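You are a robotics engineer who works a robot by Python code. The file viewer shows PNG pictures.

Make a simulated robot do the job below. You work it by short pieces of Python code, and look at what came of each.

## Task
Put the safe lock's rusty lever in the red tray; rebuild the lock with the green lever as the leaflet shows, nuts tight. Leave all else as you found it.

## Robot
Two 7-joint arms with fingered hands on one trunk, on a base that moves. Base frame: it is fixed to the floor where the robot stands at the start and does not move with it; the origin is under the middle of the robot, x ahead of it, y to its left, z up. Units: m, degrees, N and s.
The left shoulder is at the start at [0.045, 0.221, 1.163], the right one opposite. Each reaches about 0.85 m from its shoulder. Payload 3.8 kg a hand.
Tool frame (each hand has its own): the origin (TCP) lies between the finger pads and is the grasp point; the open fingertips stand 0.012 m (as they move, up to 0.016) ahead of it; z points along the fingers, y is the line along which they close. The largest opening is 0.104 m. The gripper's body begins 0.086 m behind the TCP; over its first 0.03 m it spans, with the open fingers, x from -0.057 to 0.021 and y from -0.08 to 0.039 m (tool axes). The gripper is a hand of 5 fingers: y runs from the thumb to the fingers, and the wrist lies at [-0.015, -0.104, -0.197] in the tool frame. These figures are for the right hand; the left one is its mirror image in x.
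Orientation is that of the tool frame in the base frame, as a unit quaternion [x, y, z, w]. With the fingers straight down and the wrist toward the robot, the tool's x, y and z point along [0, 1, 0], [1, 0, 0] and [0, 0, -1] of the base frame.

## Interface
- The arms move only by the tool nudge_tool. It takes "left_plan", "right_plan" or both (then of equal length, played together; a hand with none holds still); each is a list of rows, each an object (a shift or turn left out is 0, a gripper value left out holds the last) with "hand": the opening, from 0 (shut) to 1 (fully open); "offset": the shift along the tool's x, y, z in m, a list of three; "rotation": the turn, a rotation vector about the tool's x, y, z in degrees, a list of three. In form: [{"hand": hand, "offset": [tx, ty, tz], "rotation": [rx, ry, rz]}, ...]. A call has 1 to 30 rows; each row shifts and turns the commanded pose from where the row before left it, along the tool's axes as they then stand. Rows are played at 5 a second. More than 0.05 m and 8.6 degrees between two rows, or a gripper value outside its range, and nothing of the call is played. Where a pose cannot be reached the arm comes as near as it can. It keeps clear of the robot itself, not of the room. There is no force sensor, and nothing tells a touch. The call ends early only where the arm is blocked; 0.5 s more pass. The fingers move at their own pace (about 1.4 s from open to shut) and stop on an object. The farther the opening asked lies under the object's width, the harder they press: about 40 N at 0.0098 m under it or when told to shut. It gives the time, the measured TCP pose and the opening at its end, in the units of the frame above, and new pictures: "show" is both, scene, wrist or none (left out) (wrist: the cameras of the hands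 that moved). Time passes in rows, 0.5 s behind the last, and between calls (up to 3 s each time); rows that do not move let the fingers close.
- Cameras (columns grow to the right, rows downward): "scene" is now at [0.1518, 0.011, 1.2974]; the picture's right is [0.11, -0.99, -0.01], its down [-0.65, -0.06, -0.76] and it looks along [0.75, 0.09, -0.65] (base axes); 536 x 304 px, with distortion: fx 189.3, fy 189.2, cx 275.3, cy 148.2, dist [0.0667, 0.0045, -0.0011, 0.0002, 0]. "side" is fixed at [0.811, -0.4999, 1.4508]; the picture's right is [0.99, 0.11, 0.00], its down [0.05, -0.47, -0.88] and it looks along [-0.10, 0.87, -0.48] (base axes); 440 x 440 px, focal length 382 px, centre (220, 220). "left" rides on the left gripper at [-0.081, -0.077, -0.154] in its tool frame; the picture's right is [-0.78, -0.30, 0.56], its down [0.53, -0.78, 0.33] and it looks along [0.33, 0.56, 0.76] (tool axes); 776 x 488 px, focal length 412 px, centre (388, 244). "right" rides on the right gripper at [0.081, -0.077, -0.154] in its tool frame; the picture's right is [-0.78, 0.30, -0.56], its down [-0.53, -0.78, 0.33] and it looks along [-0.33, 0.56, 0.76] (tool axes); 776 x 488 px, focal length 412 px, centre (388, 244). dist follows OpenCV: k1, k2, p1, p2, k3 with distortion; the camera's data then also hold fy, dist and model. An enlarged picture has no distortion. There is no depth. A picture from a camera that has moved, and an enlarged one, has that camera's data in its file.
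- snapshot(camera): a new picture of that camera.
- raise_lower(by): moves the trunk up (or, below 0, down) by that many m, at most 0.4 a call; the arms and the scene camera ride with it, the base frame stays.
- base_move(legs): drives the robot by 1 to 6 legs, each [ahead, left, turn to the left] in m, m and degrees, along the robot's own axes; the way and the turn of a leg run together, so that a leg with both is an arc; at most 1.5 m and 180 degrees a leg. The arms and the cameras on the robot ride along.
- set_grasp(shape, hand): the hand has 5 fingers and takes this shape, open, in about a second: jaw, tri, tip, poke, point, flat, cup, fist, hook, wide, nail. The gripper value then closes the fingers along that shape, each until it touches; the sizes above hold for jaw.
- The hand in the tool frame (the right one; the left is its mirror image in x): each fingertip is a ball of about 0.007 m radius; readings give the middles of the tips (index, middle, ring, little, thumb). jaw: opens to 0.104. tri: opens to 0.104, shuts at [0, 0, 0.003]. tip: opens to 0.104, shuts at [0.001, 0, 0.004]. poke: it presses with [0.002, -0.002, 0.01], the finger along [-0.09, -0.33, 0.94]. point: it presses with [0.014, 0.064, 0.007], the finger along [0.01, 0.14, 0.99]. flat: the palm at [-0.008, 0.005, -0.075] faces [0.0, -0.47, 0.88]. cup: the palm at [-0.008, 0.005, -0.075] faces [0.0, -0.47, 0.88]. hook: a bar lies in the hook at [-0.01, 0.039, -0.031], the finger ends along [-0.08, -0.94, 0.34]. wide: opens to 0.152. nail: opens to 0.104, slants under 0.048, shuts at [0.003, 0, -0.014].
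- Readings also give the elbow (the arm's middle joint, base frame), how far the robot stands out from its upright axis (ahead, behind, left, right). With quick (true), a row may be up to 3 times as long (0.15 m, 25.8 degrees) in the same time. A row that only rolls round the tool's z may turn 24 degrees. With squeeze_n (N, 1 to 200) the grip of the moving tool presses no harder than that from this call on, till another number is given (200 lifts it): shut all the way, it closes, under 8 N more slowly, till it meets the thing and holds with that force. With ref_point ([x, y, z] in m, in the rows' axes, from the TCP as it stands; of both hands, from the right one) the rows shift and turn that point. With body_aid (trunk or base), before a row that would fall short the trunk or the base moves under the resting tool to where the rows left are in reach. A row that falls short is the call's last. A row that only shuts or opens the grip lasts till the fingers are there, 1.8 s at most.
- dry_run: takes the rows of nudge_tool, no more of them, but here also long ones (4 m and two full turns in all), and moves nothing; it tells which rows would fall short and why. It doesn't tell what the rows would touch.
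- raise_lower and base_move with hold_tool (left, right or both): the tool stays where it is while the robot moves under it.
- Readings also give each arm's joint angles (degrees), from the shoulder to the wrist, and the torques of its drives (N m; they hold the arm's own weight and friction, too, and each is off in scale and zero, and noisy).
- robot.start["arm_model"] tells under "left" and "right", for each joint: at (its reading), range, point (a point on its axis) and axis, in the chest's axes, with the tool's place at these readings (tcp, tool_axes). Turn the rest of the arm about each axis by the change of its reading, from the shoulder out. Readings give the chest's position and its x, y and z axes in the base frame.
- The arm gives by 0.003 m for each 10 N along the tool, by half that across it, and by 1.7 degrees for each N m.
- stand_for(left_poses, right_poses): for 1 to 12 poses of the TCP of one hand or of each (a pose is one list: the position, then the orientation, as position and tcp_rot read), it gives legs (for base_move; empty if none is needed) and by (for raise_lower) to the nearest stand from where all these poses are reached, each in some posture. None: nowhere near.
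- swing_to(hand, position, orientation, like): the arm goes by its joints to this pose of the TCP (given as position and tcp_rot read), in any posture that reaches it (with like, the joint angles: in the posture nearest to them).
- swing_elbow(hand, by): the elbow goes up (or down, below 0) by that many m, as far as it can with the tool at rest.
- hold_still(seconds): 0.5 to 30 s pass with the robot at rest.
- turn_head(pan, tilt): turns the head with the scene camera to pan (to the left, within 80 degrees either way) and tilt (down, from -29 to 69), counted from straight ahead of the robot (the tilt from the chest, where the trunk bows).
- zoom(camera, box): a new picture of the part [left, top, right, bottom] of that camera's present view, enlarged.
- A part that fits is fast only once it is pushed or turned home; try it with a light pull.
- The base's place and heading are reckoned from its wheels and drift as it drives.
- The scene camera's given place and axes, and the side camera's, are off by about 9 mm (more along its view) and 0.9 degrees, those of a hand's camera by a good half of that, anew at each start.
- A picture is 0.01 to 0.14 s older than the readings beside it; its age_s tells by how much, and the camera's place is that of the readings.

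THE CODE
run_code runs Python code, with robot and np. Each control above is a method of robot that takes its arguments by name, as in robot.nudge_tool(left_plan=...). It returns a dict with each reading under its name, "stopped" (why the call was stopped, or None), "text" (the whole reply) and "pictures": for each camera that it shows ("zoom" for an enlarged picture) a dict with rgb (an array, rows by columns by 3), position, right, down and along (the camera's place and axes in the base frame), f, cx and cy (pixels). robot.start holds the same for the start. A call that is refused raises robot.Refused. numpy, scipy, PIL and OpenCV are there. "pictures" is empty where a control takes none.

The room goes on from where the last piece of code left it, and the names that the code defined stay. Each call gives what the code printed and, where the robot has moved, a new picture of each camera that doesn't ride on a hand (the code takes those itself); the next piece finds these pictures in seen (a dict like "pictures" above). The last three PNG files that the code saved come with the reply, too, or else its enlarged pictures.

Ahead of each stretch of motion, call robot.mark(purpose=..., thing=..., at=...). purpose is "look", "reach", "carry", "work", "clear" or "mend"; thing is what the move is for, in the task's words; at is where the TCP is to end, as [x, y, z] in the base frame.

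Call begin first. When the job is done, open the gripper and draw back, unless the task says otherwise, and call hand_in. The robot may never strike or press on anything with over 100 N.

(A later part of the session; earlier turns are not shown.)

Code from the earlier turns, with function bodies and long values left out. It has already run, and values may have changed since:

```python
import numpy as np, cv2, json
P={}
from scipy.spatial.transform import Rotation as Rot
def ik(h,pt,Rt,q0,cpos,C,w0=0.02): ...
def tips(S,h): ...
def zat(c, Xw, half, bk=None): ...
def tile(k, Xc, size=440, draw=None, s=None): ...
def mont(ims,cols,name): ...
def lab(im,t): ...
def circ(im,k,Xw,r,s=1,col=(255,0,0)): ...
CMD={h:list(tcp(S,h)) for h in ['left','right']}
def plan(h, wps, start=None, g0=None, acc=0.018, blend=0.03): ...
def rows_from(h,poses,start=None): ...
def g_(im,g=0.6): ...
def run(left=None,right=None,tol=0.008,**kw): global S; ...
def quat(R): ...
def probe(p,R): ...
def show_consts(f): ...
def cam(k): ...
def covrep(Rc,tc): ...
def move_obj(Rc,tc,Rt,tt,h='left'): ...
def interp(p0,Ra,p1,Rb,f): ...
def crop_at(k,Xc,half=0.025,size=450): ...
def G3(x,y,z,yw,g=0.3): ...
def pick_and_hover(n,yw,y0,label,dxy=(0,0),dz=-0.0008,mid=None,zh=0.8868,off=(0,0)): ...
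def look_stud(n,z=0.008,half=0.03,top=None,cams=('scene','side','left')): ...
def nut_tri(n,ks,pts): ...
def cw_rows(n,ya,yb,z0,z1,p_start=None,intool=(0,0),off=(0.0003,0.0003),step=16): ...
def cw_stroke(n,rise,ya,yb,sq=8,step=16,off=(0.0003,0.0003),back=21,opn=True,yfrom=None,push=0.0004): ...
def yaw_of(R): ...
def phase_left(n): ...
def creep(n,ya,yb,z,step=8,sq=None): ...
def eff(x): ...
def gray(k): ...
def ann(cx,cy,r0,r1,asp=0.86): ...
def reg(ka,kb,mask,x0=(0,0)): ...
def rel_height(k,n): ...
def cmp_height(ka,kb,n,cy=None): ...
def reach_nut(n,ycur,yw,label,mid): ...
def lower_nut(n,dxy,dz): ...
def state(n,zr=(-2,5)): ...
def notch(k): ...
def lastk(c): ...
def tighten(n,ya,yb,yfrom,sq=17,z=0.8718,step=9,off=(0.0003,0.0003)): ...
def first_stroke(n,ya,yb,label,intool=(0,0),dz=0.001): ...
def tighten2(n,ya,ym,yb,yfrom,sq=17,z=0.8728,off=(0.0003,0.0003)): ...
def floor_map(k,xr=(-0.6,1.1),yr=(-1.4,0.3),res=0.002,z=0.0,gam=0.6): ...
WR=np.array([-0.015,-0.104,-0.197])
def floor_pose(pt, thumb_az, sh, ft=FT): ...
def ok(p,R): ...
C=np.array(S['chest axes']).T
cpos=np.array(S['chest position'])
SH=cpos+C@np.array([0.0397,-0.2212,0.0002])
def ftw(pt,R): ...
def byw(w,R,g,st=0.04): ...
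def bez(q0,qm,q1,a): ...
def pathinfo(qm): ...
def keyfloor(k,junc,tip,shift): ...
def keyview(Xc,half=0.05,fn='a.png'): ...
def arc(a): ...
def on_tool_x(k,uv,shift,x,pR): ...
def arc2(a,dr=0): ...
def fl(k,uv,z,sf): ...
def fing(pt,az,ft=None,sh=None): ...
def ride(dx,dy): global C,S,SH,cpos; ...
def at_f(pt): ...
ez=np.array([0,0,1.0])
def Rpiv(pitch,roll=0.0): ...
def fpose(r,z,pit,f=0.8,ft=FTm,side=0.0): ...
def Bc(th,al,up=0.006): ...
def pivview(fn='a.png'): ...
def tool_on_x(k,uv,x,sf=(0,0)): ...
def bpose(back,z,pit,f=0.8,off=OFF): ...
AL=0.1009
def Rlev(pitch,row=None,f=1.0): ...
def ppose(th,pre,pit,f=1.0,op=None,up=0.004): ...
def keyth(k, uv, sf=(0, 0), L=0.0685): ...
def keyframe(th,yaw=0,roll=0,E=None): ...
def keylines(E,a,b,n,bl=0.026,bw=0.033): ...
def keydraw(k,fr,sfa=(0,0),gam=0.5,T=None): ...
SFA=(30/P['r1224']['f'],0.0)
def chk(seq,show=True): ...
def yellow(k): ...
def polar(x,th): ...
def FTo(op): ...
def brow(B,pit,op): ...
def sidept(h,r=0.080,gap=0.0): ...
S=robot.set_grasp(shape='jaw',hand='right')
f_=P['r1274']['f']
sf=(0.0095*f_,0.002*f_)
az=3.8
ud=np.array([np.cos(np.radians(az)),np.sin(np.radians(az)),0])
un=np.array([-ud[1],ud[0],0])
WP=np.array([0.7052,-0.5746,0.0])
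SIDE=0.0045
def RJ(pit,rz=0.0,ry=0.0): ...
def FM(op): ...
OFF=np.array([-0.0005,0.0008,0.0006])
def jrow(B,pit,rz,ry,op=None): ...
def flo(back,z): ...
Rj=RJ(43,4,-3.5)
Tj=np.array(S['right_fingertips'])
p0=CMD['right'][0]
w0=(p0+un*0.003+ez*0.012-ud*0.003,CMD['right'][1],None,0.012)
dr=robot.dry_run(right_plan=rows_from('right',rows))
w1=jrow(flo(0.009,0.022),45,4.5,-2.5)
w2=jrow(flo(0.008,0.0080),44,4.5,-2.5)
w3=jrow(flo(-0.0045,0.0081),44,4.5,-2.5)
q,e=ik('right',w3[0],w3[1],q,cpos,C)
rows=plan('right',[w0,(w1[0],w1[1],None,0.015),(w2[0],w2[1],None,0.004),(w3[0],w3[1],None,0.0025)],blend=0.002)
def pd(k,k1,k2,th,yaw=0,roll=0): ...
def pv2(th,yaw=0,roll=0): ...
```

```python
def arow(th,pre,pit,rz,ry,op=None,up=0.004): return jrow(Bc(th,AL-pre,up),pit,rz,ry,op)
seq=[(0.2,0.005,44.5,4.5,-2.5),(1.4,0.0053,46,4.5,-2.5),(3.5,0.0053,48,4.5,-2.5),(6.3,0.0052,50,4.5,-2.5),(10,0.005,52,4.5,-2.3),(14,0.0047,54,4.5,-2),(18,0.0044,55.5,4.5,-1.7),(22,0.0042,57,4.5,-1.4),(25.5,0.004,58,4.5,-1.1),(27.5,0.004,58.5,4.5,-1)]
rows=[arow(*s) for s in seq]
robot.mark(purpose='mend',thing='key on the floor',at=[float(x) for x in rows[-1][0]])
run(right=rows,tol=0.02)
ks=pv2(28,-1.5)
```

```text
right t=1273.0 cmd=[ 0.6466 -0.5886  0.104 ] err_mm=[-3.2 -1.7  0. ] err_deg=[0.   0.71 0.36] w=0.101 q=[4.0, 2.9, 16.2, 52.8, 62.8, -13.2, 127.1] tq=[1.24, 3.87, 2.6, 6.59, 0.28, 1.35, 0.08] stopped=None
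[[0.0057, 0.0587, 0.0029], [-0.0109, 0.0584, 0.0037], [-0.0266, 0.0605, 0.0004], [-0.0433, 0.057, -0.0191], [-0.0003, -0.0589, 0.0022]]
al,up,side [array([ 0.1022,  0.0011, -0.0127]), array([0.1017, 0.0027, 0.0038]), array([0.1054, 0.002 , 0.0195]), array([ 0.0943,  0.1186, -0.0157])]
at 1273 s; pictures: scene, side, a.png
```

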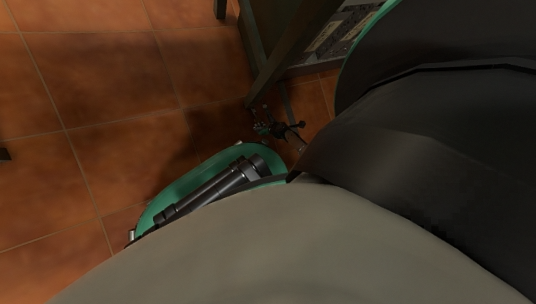

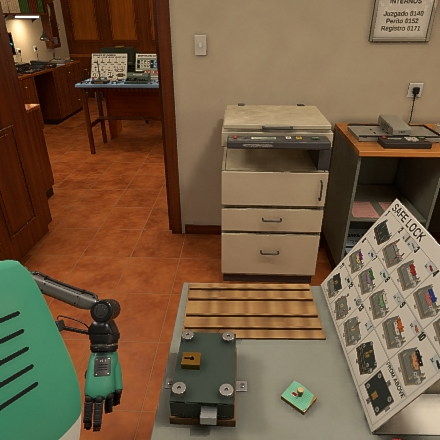

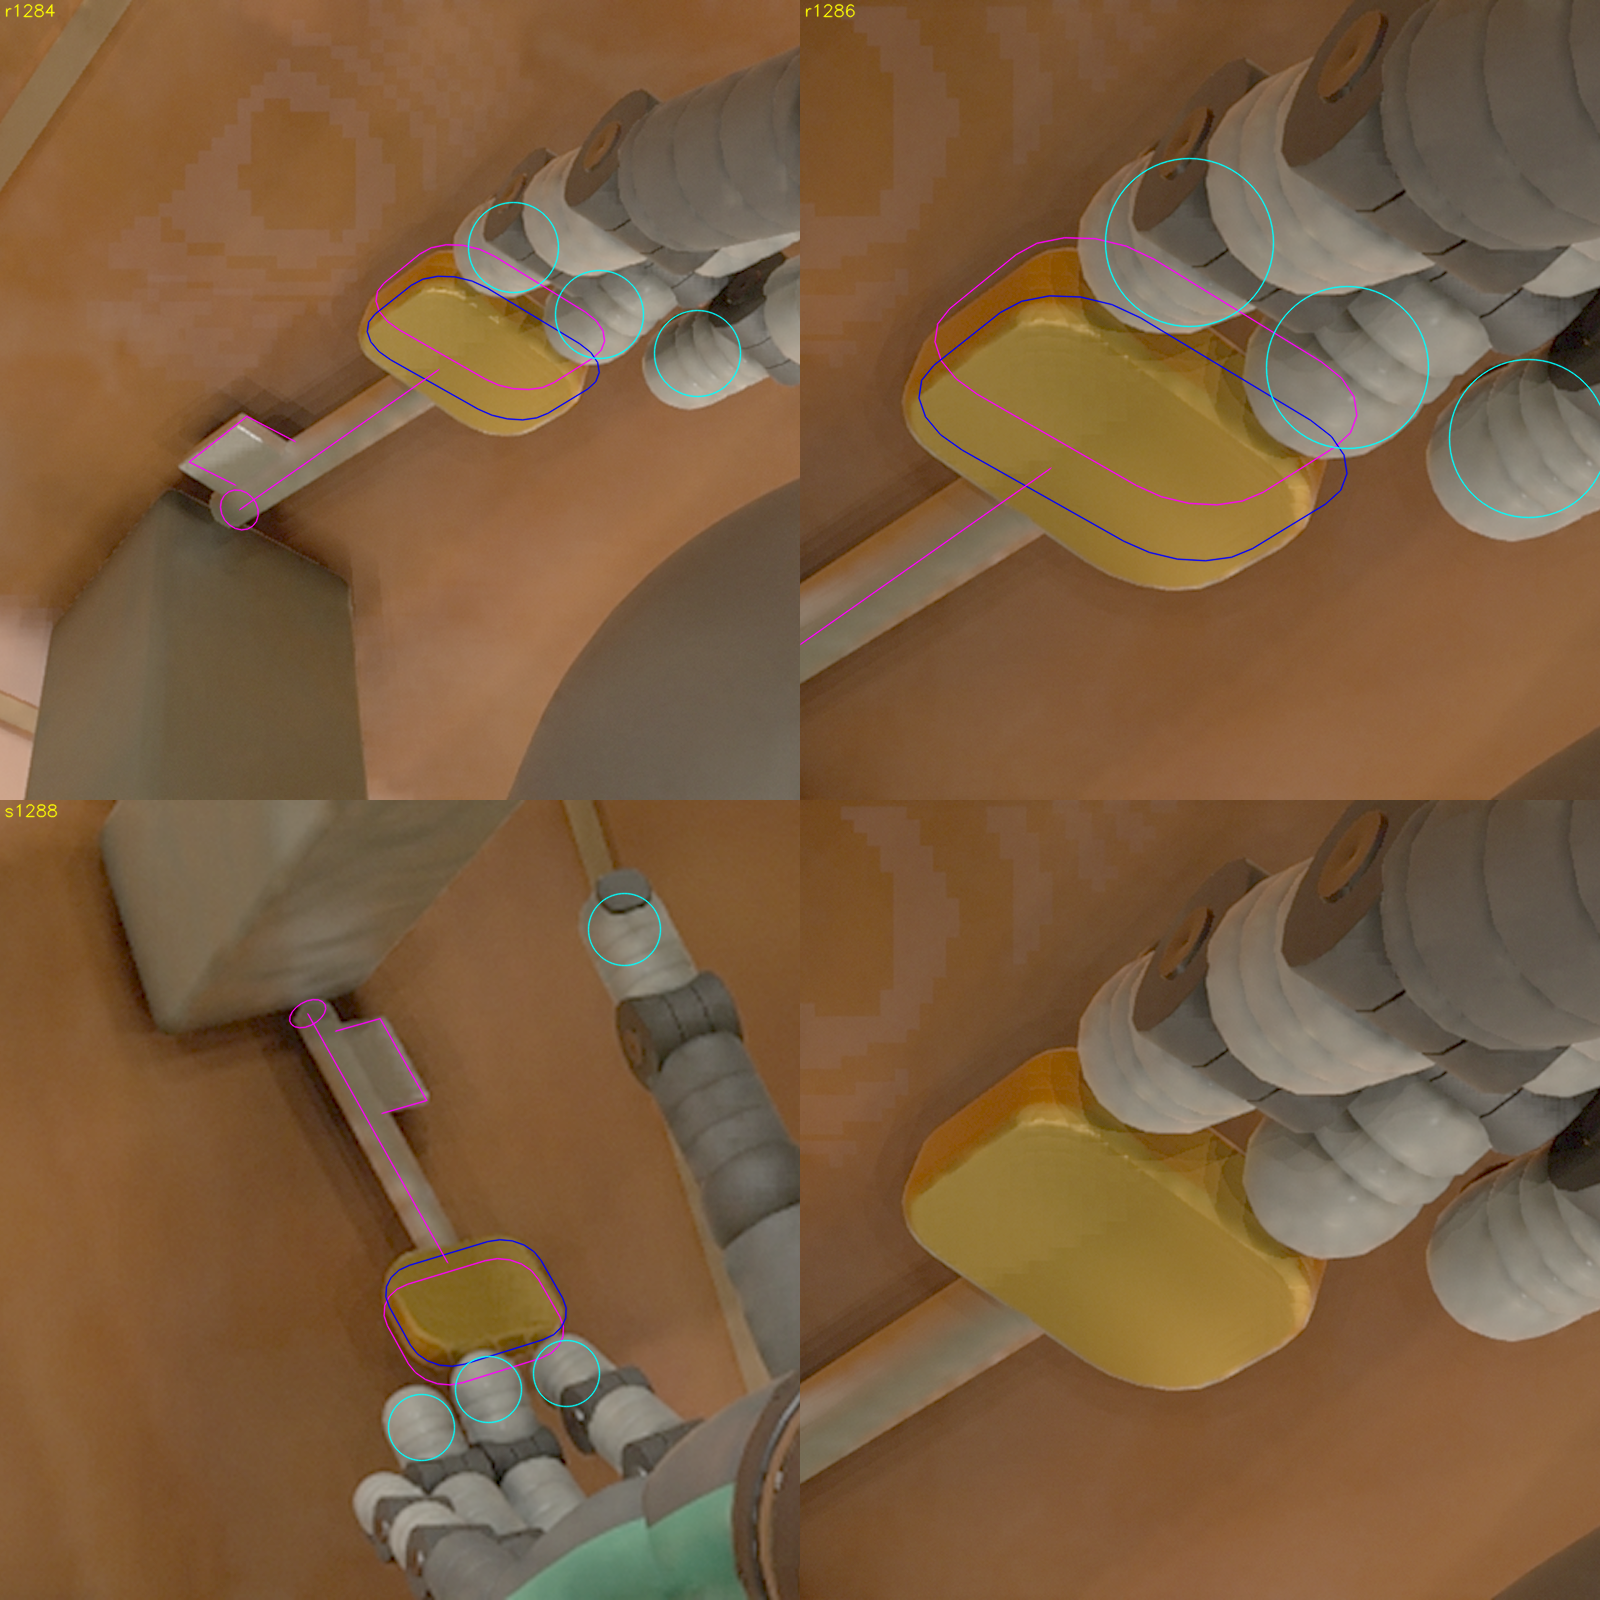

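```python
ths=[29,32,35.3,38.6,42,45.3,48.4,51.2,53.4,55]
pres=[0.004,0.0039,0.0038,0.0038,0.004,0.0044,0.005,0.0056,0.0061,0.0065]
ops=[0.100,0.095,0.0895,0.084,0.0785,0.073,0.0675,0.062,0.057,0.053]
seq=[(t,pr,58.5+3.5*(i+1)/10,4.5,-1+2.5*(i+1)/10,o) for i,(t,pr,o) in enumerate(zip(ths,pres,ops))]
rows=[arow(*s) for s in seq]
q=np.array(S['right_joint angles'],float)
for p,R,g in rows[1::2]:
    q,e=ik('right',p,R,q,cpos,C); print(np.round(q),round(e,2),round(np.linalg.norm(p+R@WR-SH),4),np.round(p+R@np.array([0,-0.007-g*0.052,0.003]),3))
robot.mark(purpose='mend',thing='key on the floor',at=[float(x) for x in rows[-1][0]])
run(right=rows,tol=0.02)
ks=pv2(62,0)
```

```text
[  3.   3.  15.  53.  66. -11. 125.] 0.01 0.5811 [ 0.678 -0.59   0.152]
[  3.   2.  17.  55.  63. -11. 127.] 0.0 0.578 [ 0.677 -0.59   0.152]
[  3.   1.  17.  56.  62. -11. 127.] 0.0 0.5763 [ 0.679 -0.589  0.15 ]
[  4.   1.  17.  55.  63. -10. 127.] 0.0 0.5771 [ 0.681 -0.588  0.146]
[  4.   2.  15.  54.  67.  -8. 125.] 0.01 0.5794 [ 0.681 -0.587  0.142]
right t=1275.4 cmd=[ 0.6627 -0.5853  0.1134] err_mm=[-0.4 -0.7 -1.9] err_deg=[-0.03  0.2   0.08] w=0.053 q=[4.1, 2.1, 15.5, 54.3, 65.8, -8.8, 125.5] tq=[-1.74, 2.19, 2.64, 3.68, -0.1, 0.21, 0.09] stopped=None
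[[0.0067, 0.034, 0.0039], [-0.0108, 0.0336, 0.0038], [-0.0274, 0.0339, 0.0013], [-0.0416, 0.036, -0.0125], [0.0004, -0.0352, 0.0026]]
al,up,side [array([ 0.0933, -0.0104, -0.0127]), array([ 0.094 , -0.0087,  0.0047]), array([ 0.0963, -0.0091,  0.0214]), array([ 0.133 ,  0.0467, -0.0117])]
at 1275 s; pictures: scene, side, a.png
```

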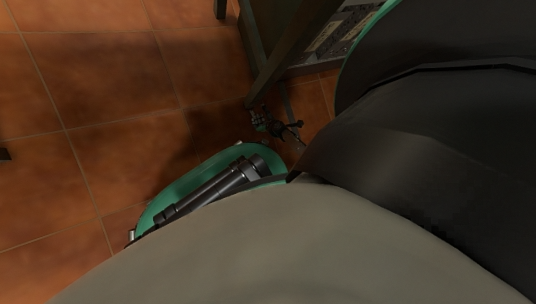

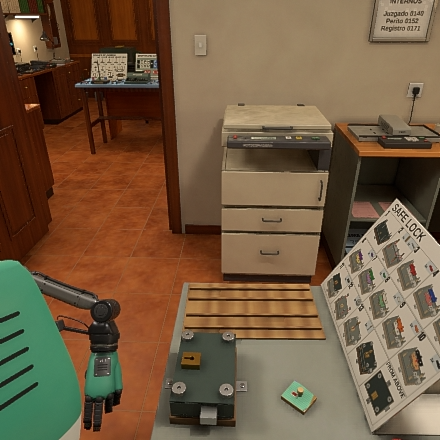

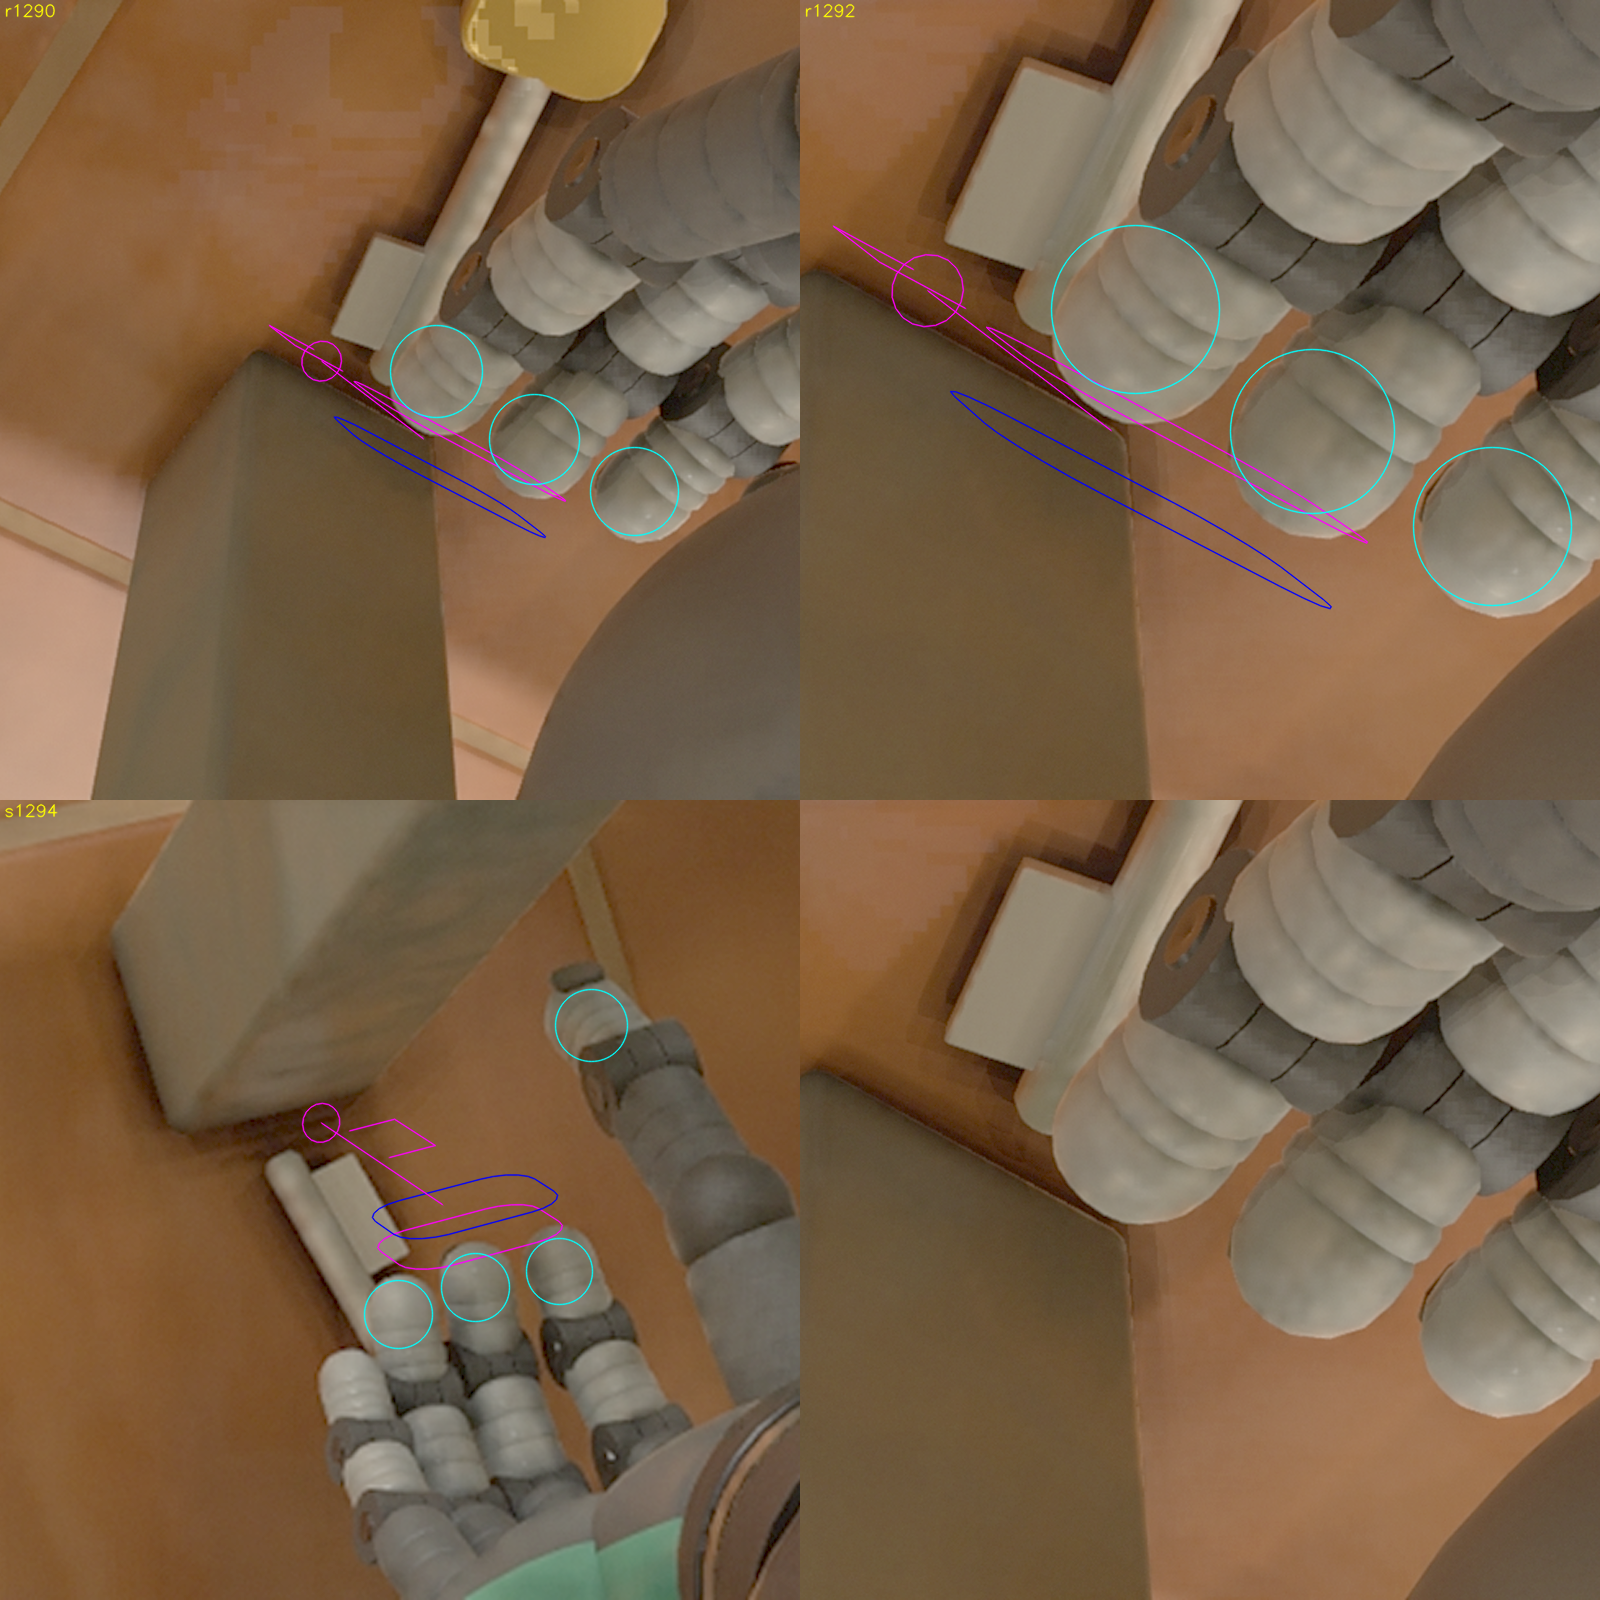

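```python
f_=P['r1290']['f']; sf=(0.011*f_,0.008*f_)
k=zat('right',np.array([0.655,-0.575,0.005]),0.07); im=np.ascontiguousarray(g_(tile(k,None,900),0.55)); lab(im,k)
T=tips(S,'right')
for i in (0,1,2): circ(im,k,T[i],0.007,1,(0,255,255))
k2=zat('scene',np.array([0.665,-0.57,0.005]),0.07); im2=np.ascontiguousarray(g_(tile(k2,None,900),0.55)); lab(im2,k2)
mont([im,im2],2,'a.png')
```

```text
at 1275 s; pictures: a.png
```

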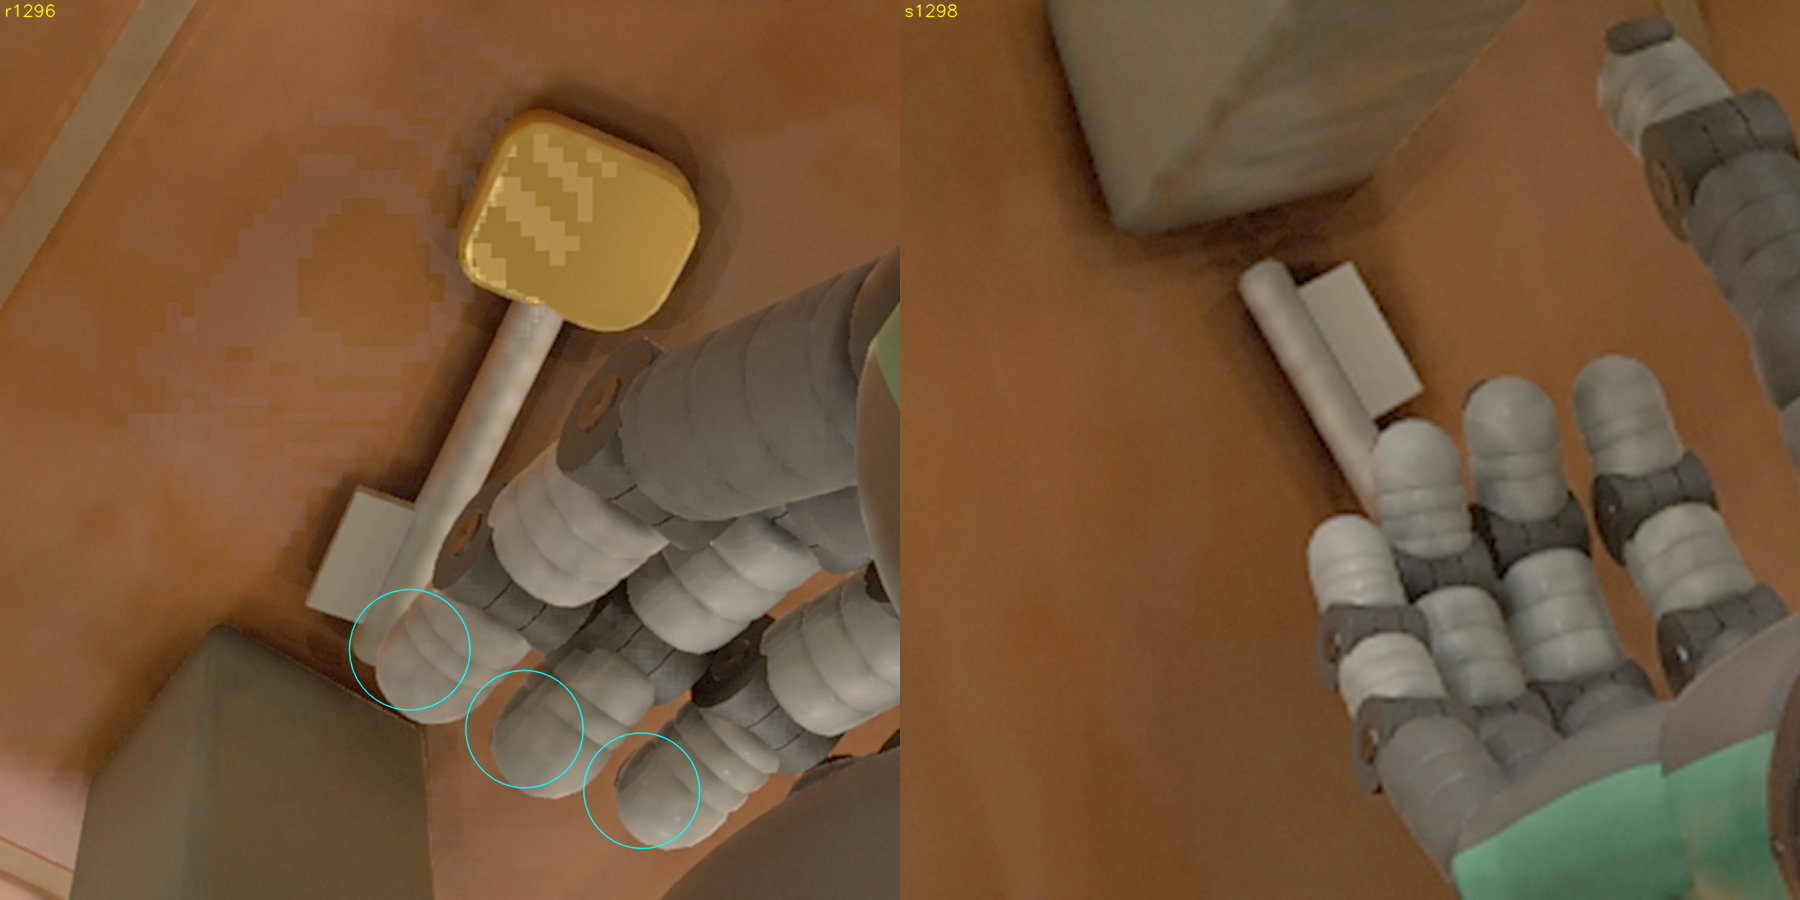

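```python
f_=P['r1296']['f']; sf=(0.0095*f_,0.002*f_)
a,b,d=keyfloor('r1296',(535,308),(370,668),sf); print(fl('r1296',(220,622),0,sf),fl('r1296',(422,728),0,sf))
a2,b2,d2=keyfloor('s1298',(470,480),(357,264),(0,0)); print(fl('s1298',(222,233),0,(0,0)),fl('s1298',(470,182),0,(0,0)))
```

```text
junction [ 0.6302 -0.5822  0.004 ] tip [ 0.697  -0.5616  0.004 ] len 0.0699 az 17.2
[ 0.7069 -0.5856  0.    ] [ 0.7039 -0.5446  0.    ]
junction [ 0.6596 -0.5729  0.004 ] tip [ 0.6963 -0.5639  0.004 ] len 0.0379 az 13.7
[ 0.7058 -0.5451  0.    ] [ 0.7067 -0.5865  0.    ]
at 1275 s; pictures: none, as the robot has not moved
```

```python
az=15.0; ud=np.array([np.cos(np.radians(az)),np.sin(np.radians(az)),0]); un=np.array([-ud[1],ud[0],0])
WP=np.array([0.7042,-0.5620,0.0]); SIDE=0.0085
wa=jrow(Bc(38,0.112),56,3,0,0.085); w1=jrow(flo(0.016,0.022),45,3,-2.5,0.104); w2=jrow(flo(0.0145,0.0082),43,3,-2.5,0.104); w3=jrow(flo(-0.005,0.0081),43,3,-2.5,0.104)
q=np.array(S['right_joint angles'],float)
for p,R,g in (wa,w1,w2,w3,arow(25,0.005,56,3,0),arow(45,0.005,62,3,0),arow(45,0.005,62,3,-12),arow(45,0.005,62,3,8),arow(55,0.007,70,3,0)):
    q,e=ik('right',p,R,q,cpos,C); print(np.round(q),round(e,2),round(np.linalg.norm(p+R@WR-SH),4),np.round(p+R@np.array([0,-0.059,0.002]),3),np.round(p+R@WR,3))
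rows=plan('right',[(wa[0],wa[1],0.085,0.02),(w1[0],w1[1],0.104,0.015),(w2[0],w2[1],None,0.004)],blend=0.004); print(len(rows))
robot.mark(purpose='mend',thing='key on the floor',at=[float(x) for x in rows[-1][0]])
run(right=rows)
ks=pv2(0)
```

```text
[  0.   2.  17.  61.  49. -20. 130.] 0.02 0.5642 [ 0.678 -0.576  0.168] [ 0.54  -0.6    0.317]
[ 13.   6.  16.  40.  44. -23. 132.] 0.01 0.6038 [ 0.672 -0.578  0.107] [ 0.566 -0.603  0.28 ]
[ 21.   8.  16.  27.  48. -20. 126.] 0.02 0.6174 [ 0.676 -0.577  0.09 ] [ 0.576 -0.6    0.267]
[ 24.   9.  15.  24.  47. -20. 127.] 0.0 0.6195 [ 0.695 -0.572  0.09 ] [ 0.595 -0.595  0.267]
[  6.   5.  15.  51.  59. -16. 121.] 0.01 0.5852 [ 0.684 -0.575  0.147] [ 0.546 -0.599  0.296]
[  1.   5.  14.  59.  70. -15. 113.] 0.02 0.5689 [ 0.692 -0.573  0.179] [ 0.54  -0.601  0.312]
[  4.   8.  18.  53.  83. -28.  93.] 0.02 0.5814 [ 0.694 -0.573  0.177] [ 0.554 -0.64   0.309]
[  5. -10.  34.  61.  54. -17. 110.] 0.04 0.5645 [ 0.69  -0.573  0.18 ] [ 0.534 -0.573  0.312]
[  9. -10.  44.  56.  81. -30.  73.] 0.03 0.5768 [ 0.691 -0.573  0.193] [ 0.522 -0.605  0.304]
13
right t=1278.4 cmd=[ 0.6326 -0.5859  0.0513] err_mm=[ 0.  -0.7  0.5] err_deg=[-0.   -0.21  0.19] w=0.0967 q=[20.9, 7.1, 18.5, 27.1, 46.7, -20.5, 124.9] tq=[-0.15, 4.23, 1.59, 2.54, -0.19, -0.07, 0.09] stopped=None
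[[0.0063, 0.0584, 0.0028], [-0.0116, 0.0596, 0.0041], [-0.0273, 0.0596, 0.0001], [-0.0427, 0.057, -0.0192], [-0.0002, -0.0597, 0.0028]]
al,up,side [array([ 0.1162,  0.0055, -0.0085]), array([0.1161, 0.0049, 0.0095]), array([0.1188, 0.0088, 0.0249]), array([ 0.0301,  0.0865, -0.0078])]
at 1279 s; pictures: scene, side, a.png
```

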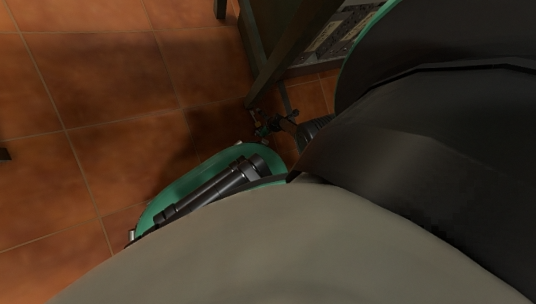

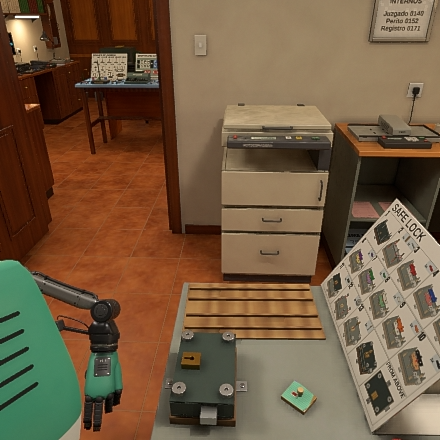

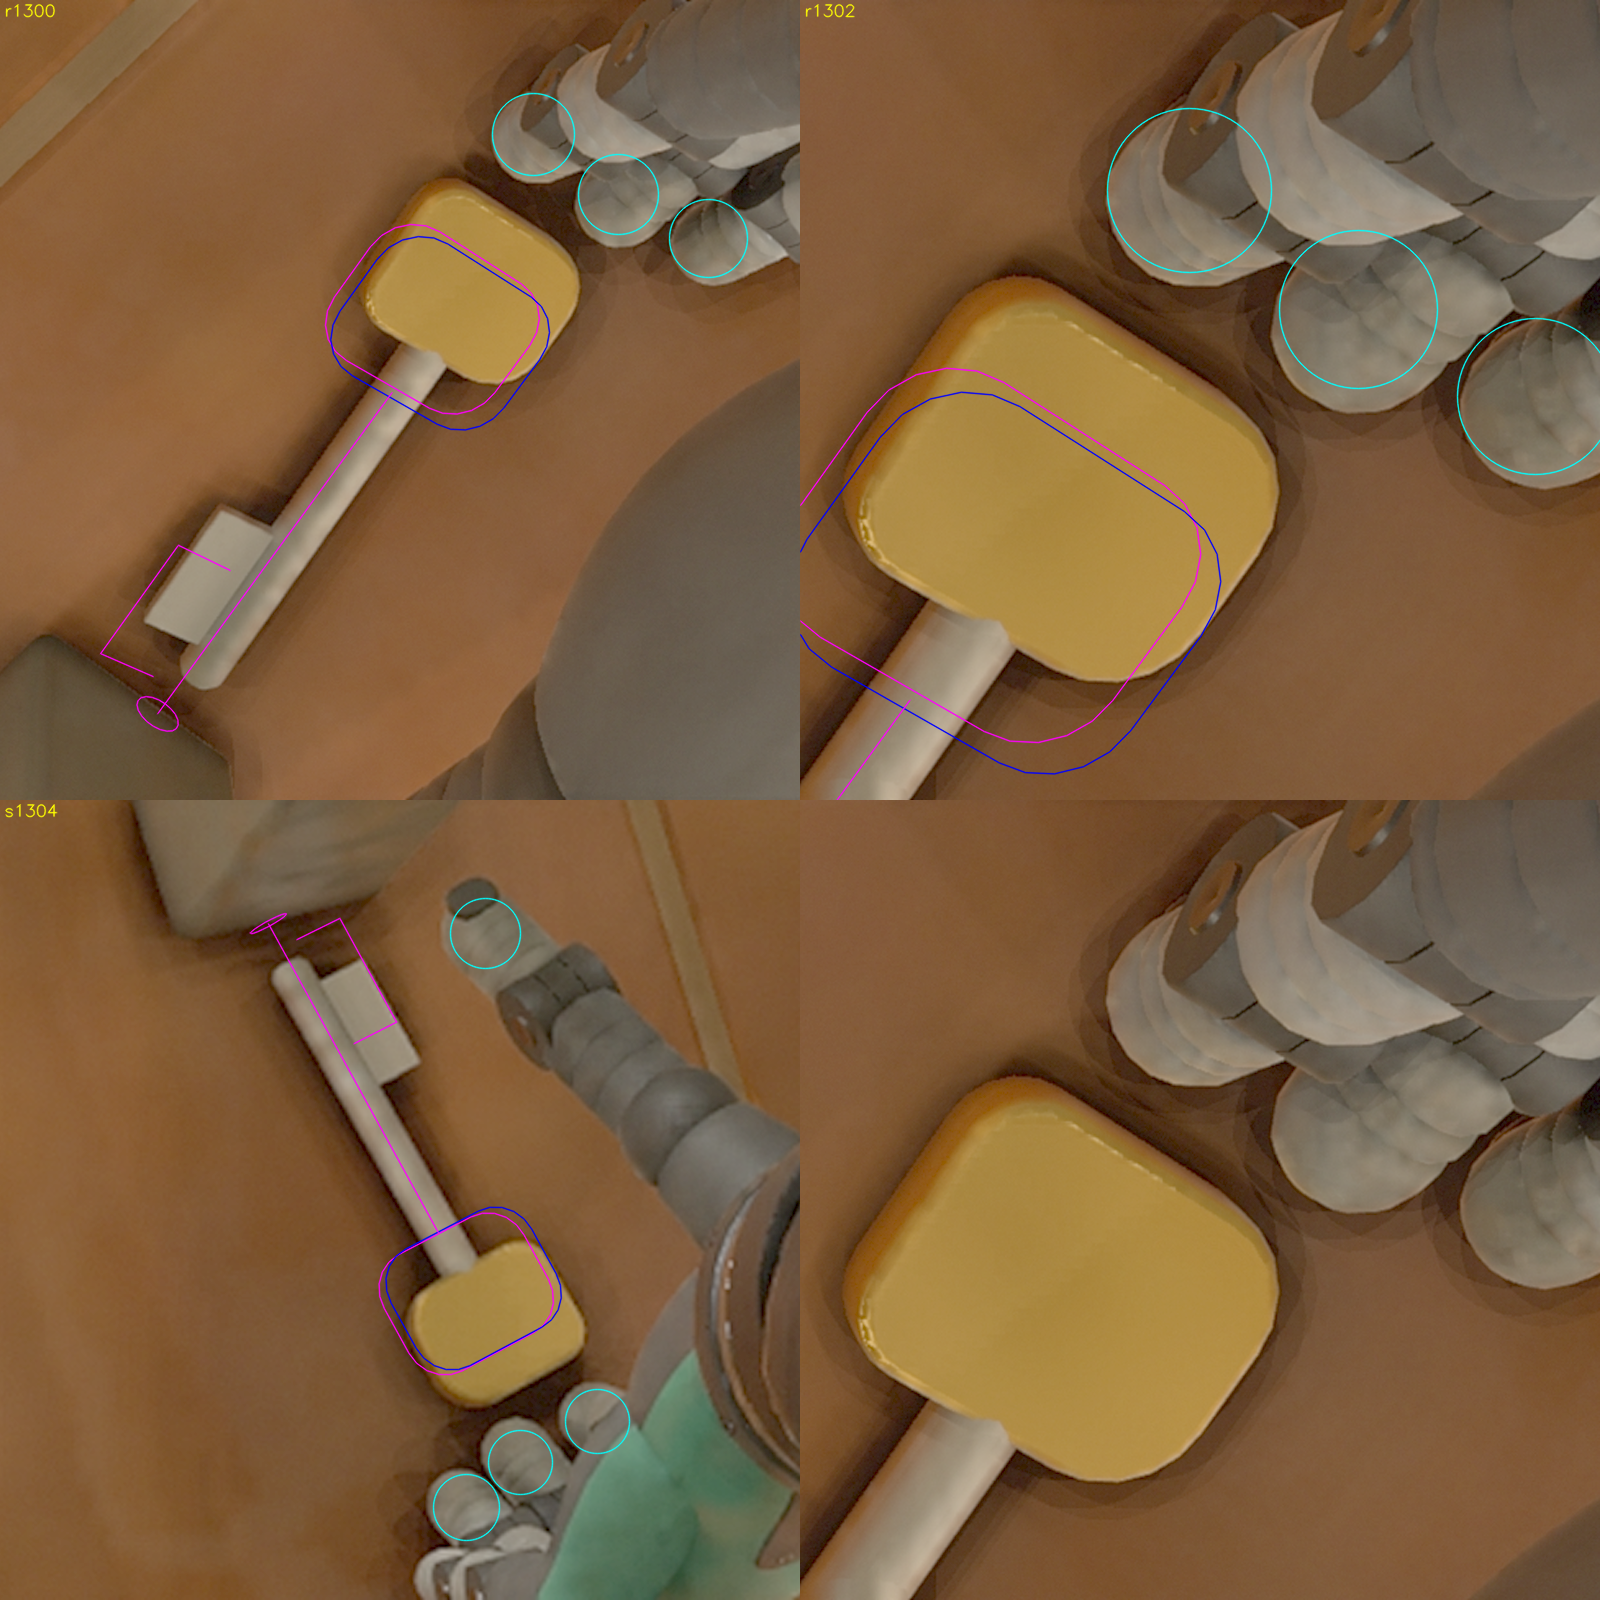

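```python
w3=jrow(flo(-0.005,0.0079),43,3.5,-2,None)
rows=plan('right',[(w3[0],w3[1],None,0.0035)]); print(len(rows))
robot.mark(purpose='mend',thing='key on the floor',at=[float(x) for x in rows[-1][0]])
run(right=rows)
ks=pv2(0)
```

```text
6
right t=1280.5 cmd=[ 0.6514 -0.5813  0.051 ] err_mm=[-6.4 -2.1 -2.4] err_deg=[-0.54  1.99  0.15] w=0.0994 q=[24.6, 8.1, 17.7, 23.5, 41.0, -21.7, 131.4] tq=[4.36, 3.73, 1.11, 4.15, 0.55, 1.57, -0.02] stopped=None
[[0.0052, 0.0608, 0.0017], [-0.0116, 0.0596, 0.0041], [-0.0273, 0.0596, 0.0001], [-0.0427, 0.057, -0.0192], [0.0006, -0.0605, 0.0011]]
al,up,side [array([ 0.1076,  0.0033, -0.0069]), array([0.1048, 0.0033, 0.0099]), array([0.1071, 0.0074, 0.0254]), array([ 0.0163,  0.0833, -0.0095])]
at 1280 s; pictures: scene, side, a.png
```

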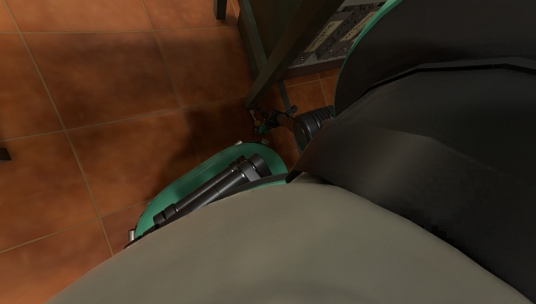

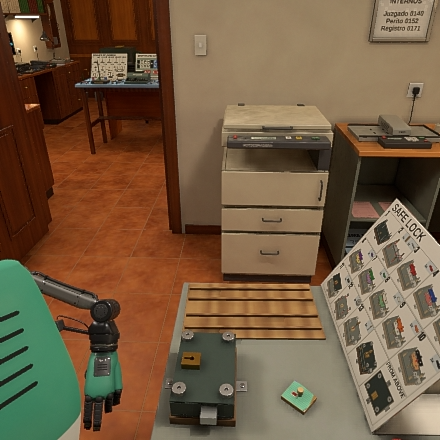

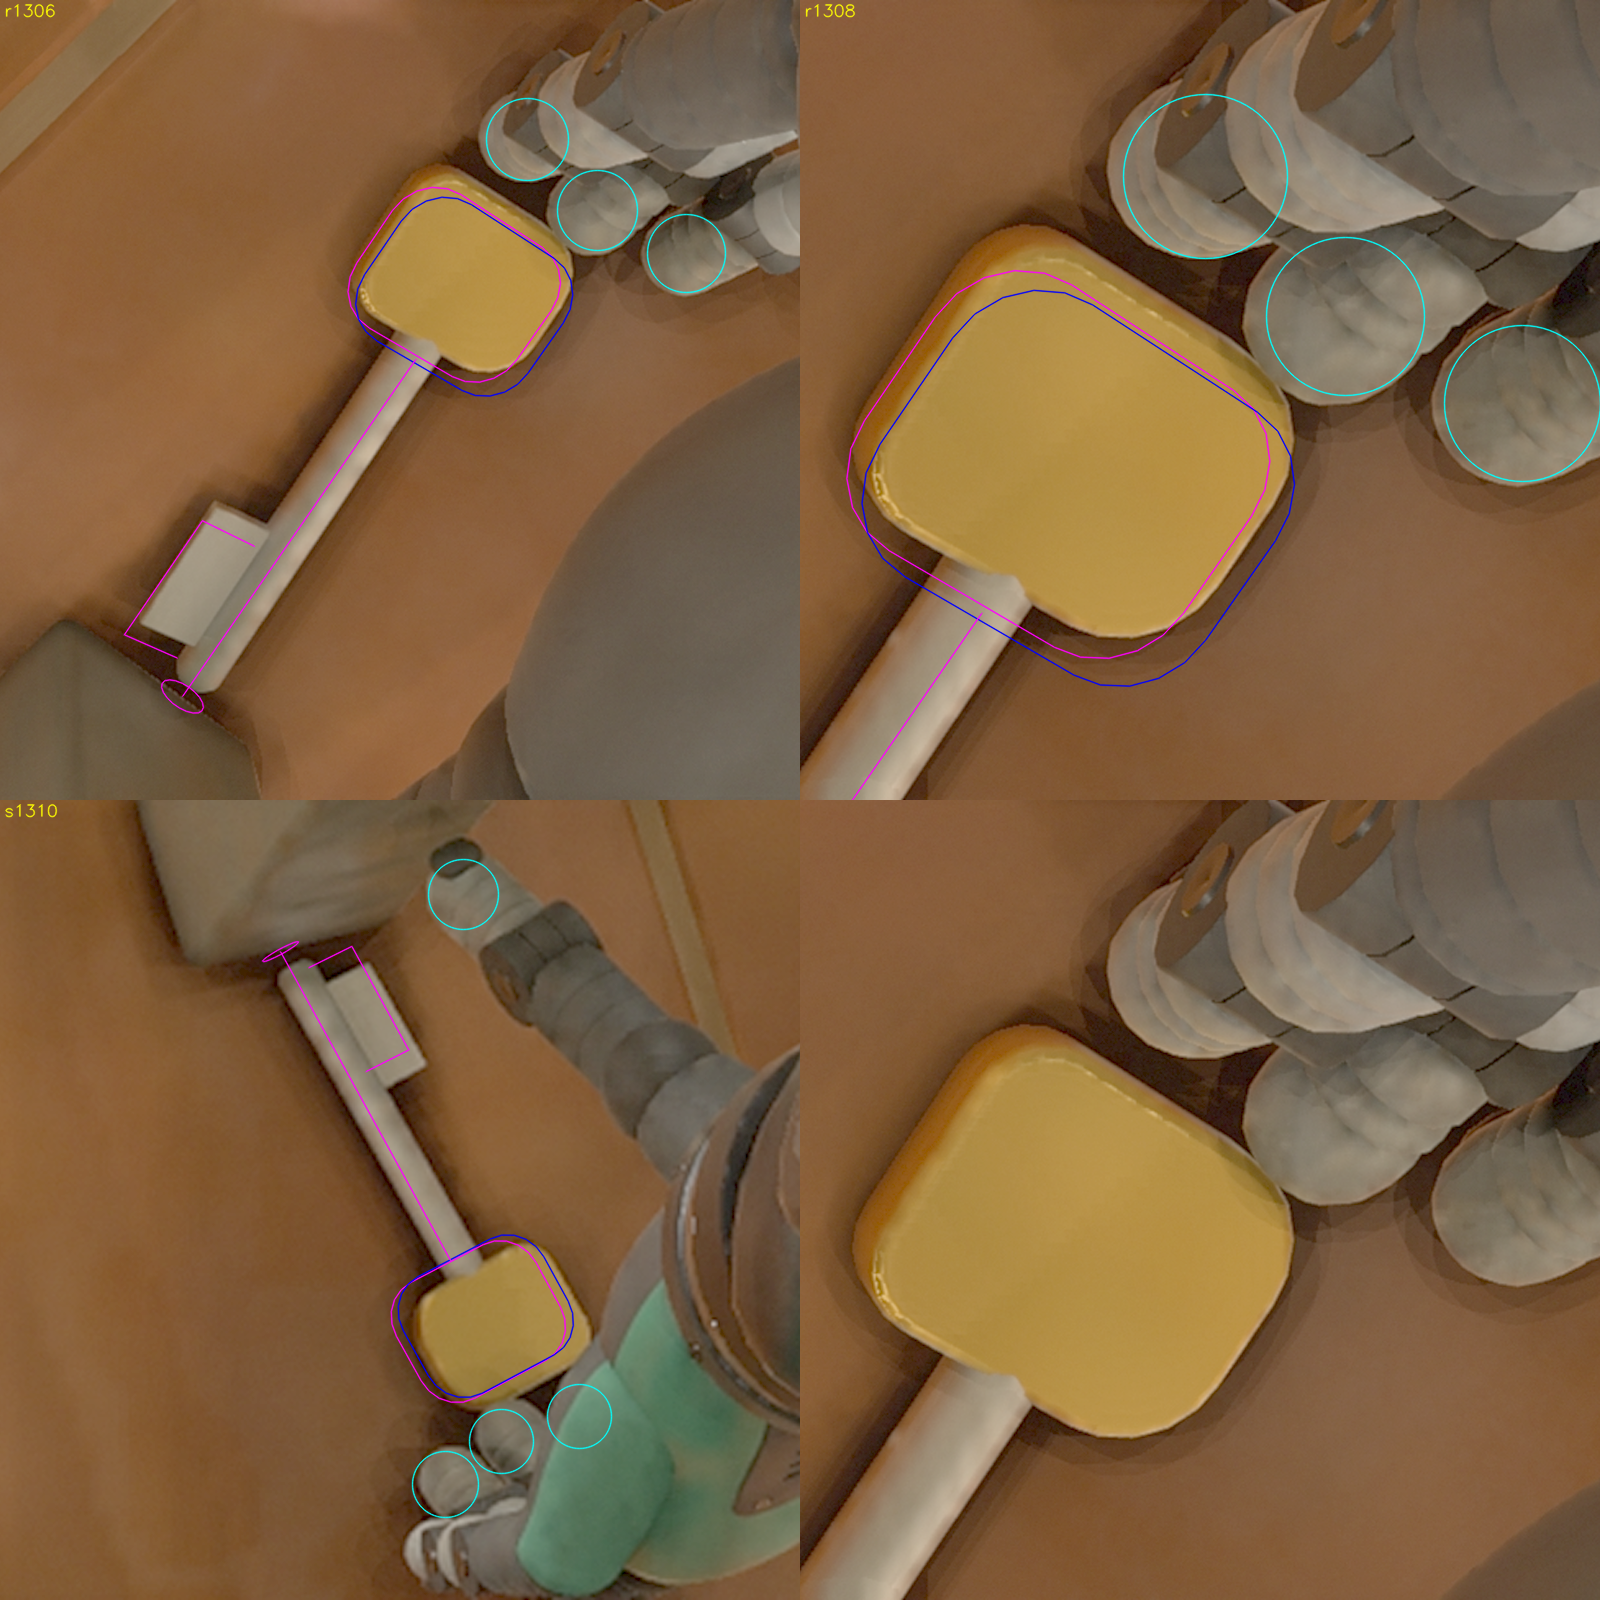

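```python
w3=jrow(flo(-0.0045,0.0096),43.3,3.0,-2.5,None)
rows=[(CMD['right'][0]*0.4+w3[0]*0.6,w3[1],None),(w3[0],w3[1],None)]
robot.mark(purpose='mend',thing='key on the floor',at=[float(x) for x in rows[-1][0]])
run(right=rows,tol=0.02)
ks=pv2(0)
```

```text
right t=1281.4 cmd=[ 0.6507 -0.581   0.0529] err_mm=[-1.6 -0.6 -1.3] err_deg=[0.05 0.68 0.1 ] w=0.0965 q=[22.7, 7.5, 17.9, 26.9, 42.7, -22.0, 129.4] tq=[2.53, 3.79, 2.17, 4.49, 0.26, 0.78, 0.08] stopped=None
[[0.0077, 0.0584, 0.0027], [-0.0108, 0.0599, 0.0039], [-0.0273, 0.0596, 0.0001], [-0.0427, 0.057, -0.0192], [0.0006, -0.0605, 0.0011]]
al,up,side [array([ 0.0995,  0.0056, -0.0091]), array([0.0996, 0.005 , 0.0095]), array([0.1019, 0.0092, 0.0258]), array([ 0.0131,  0.0876, -0.0085])]
at 1282 s; pictures: scene, side, a.png
```

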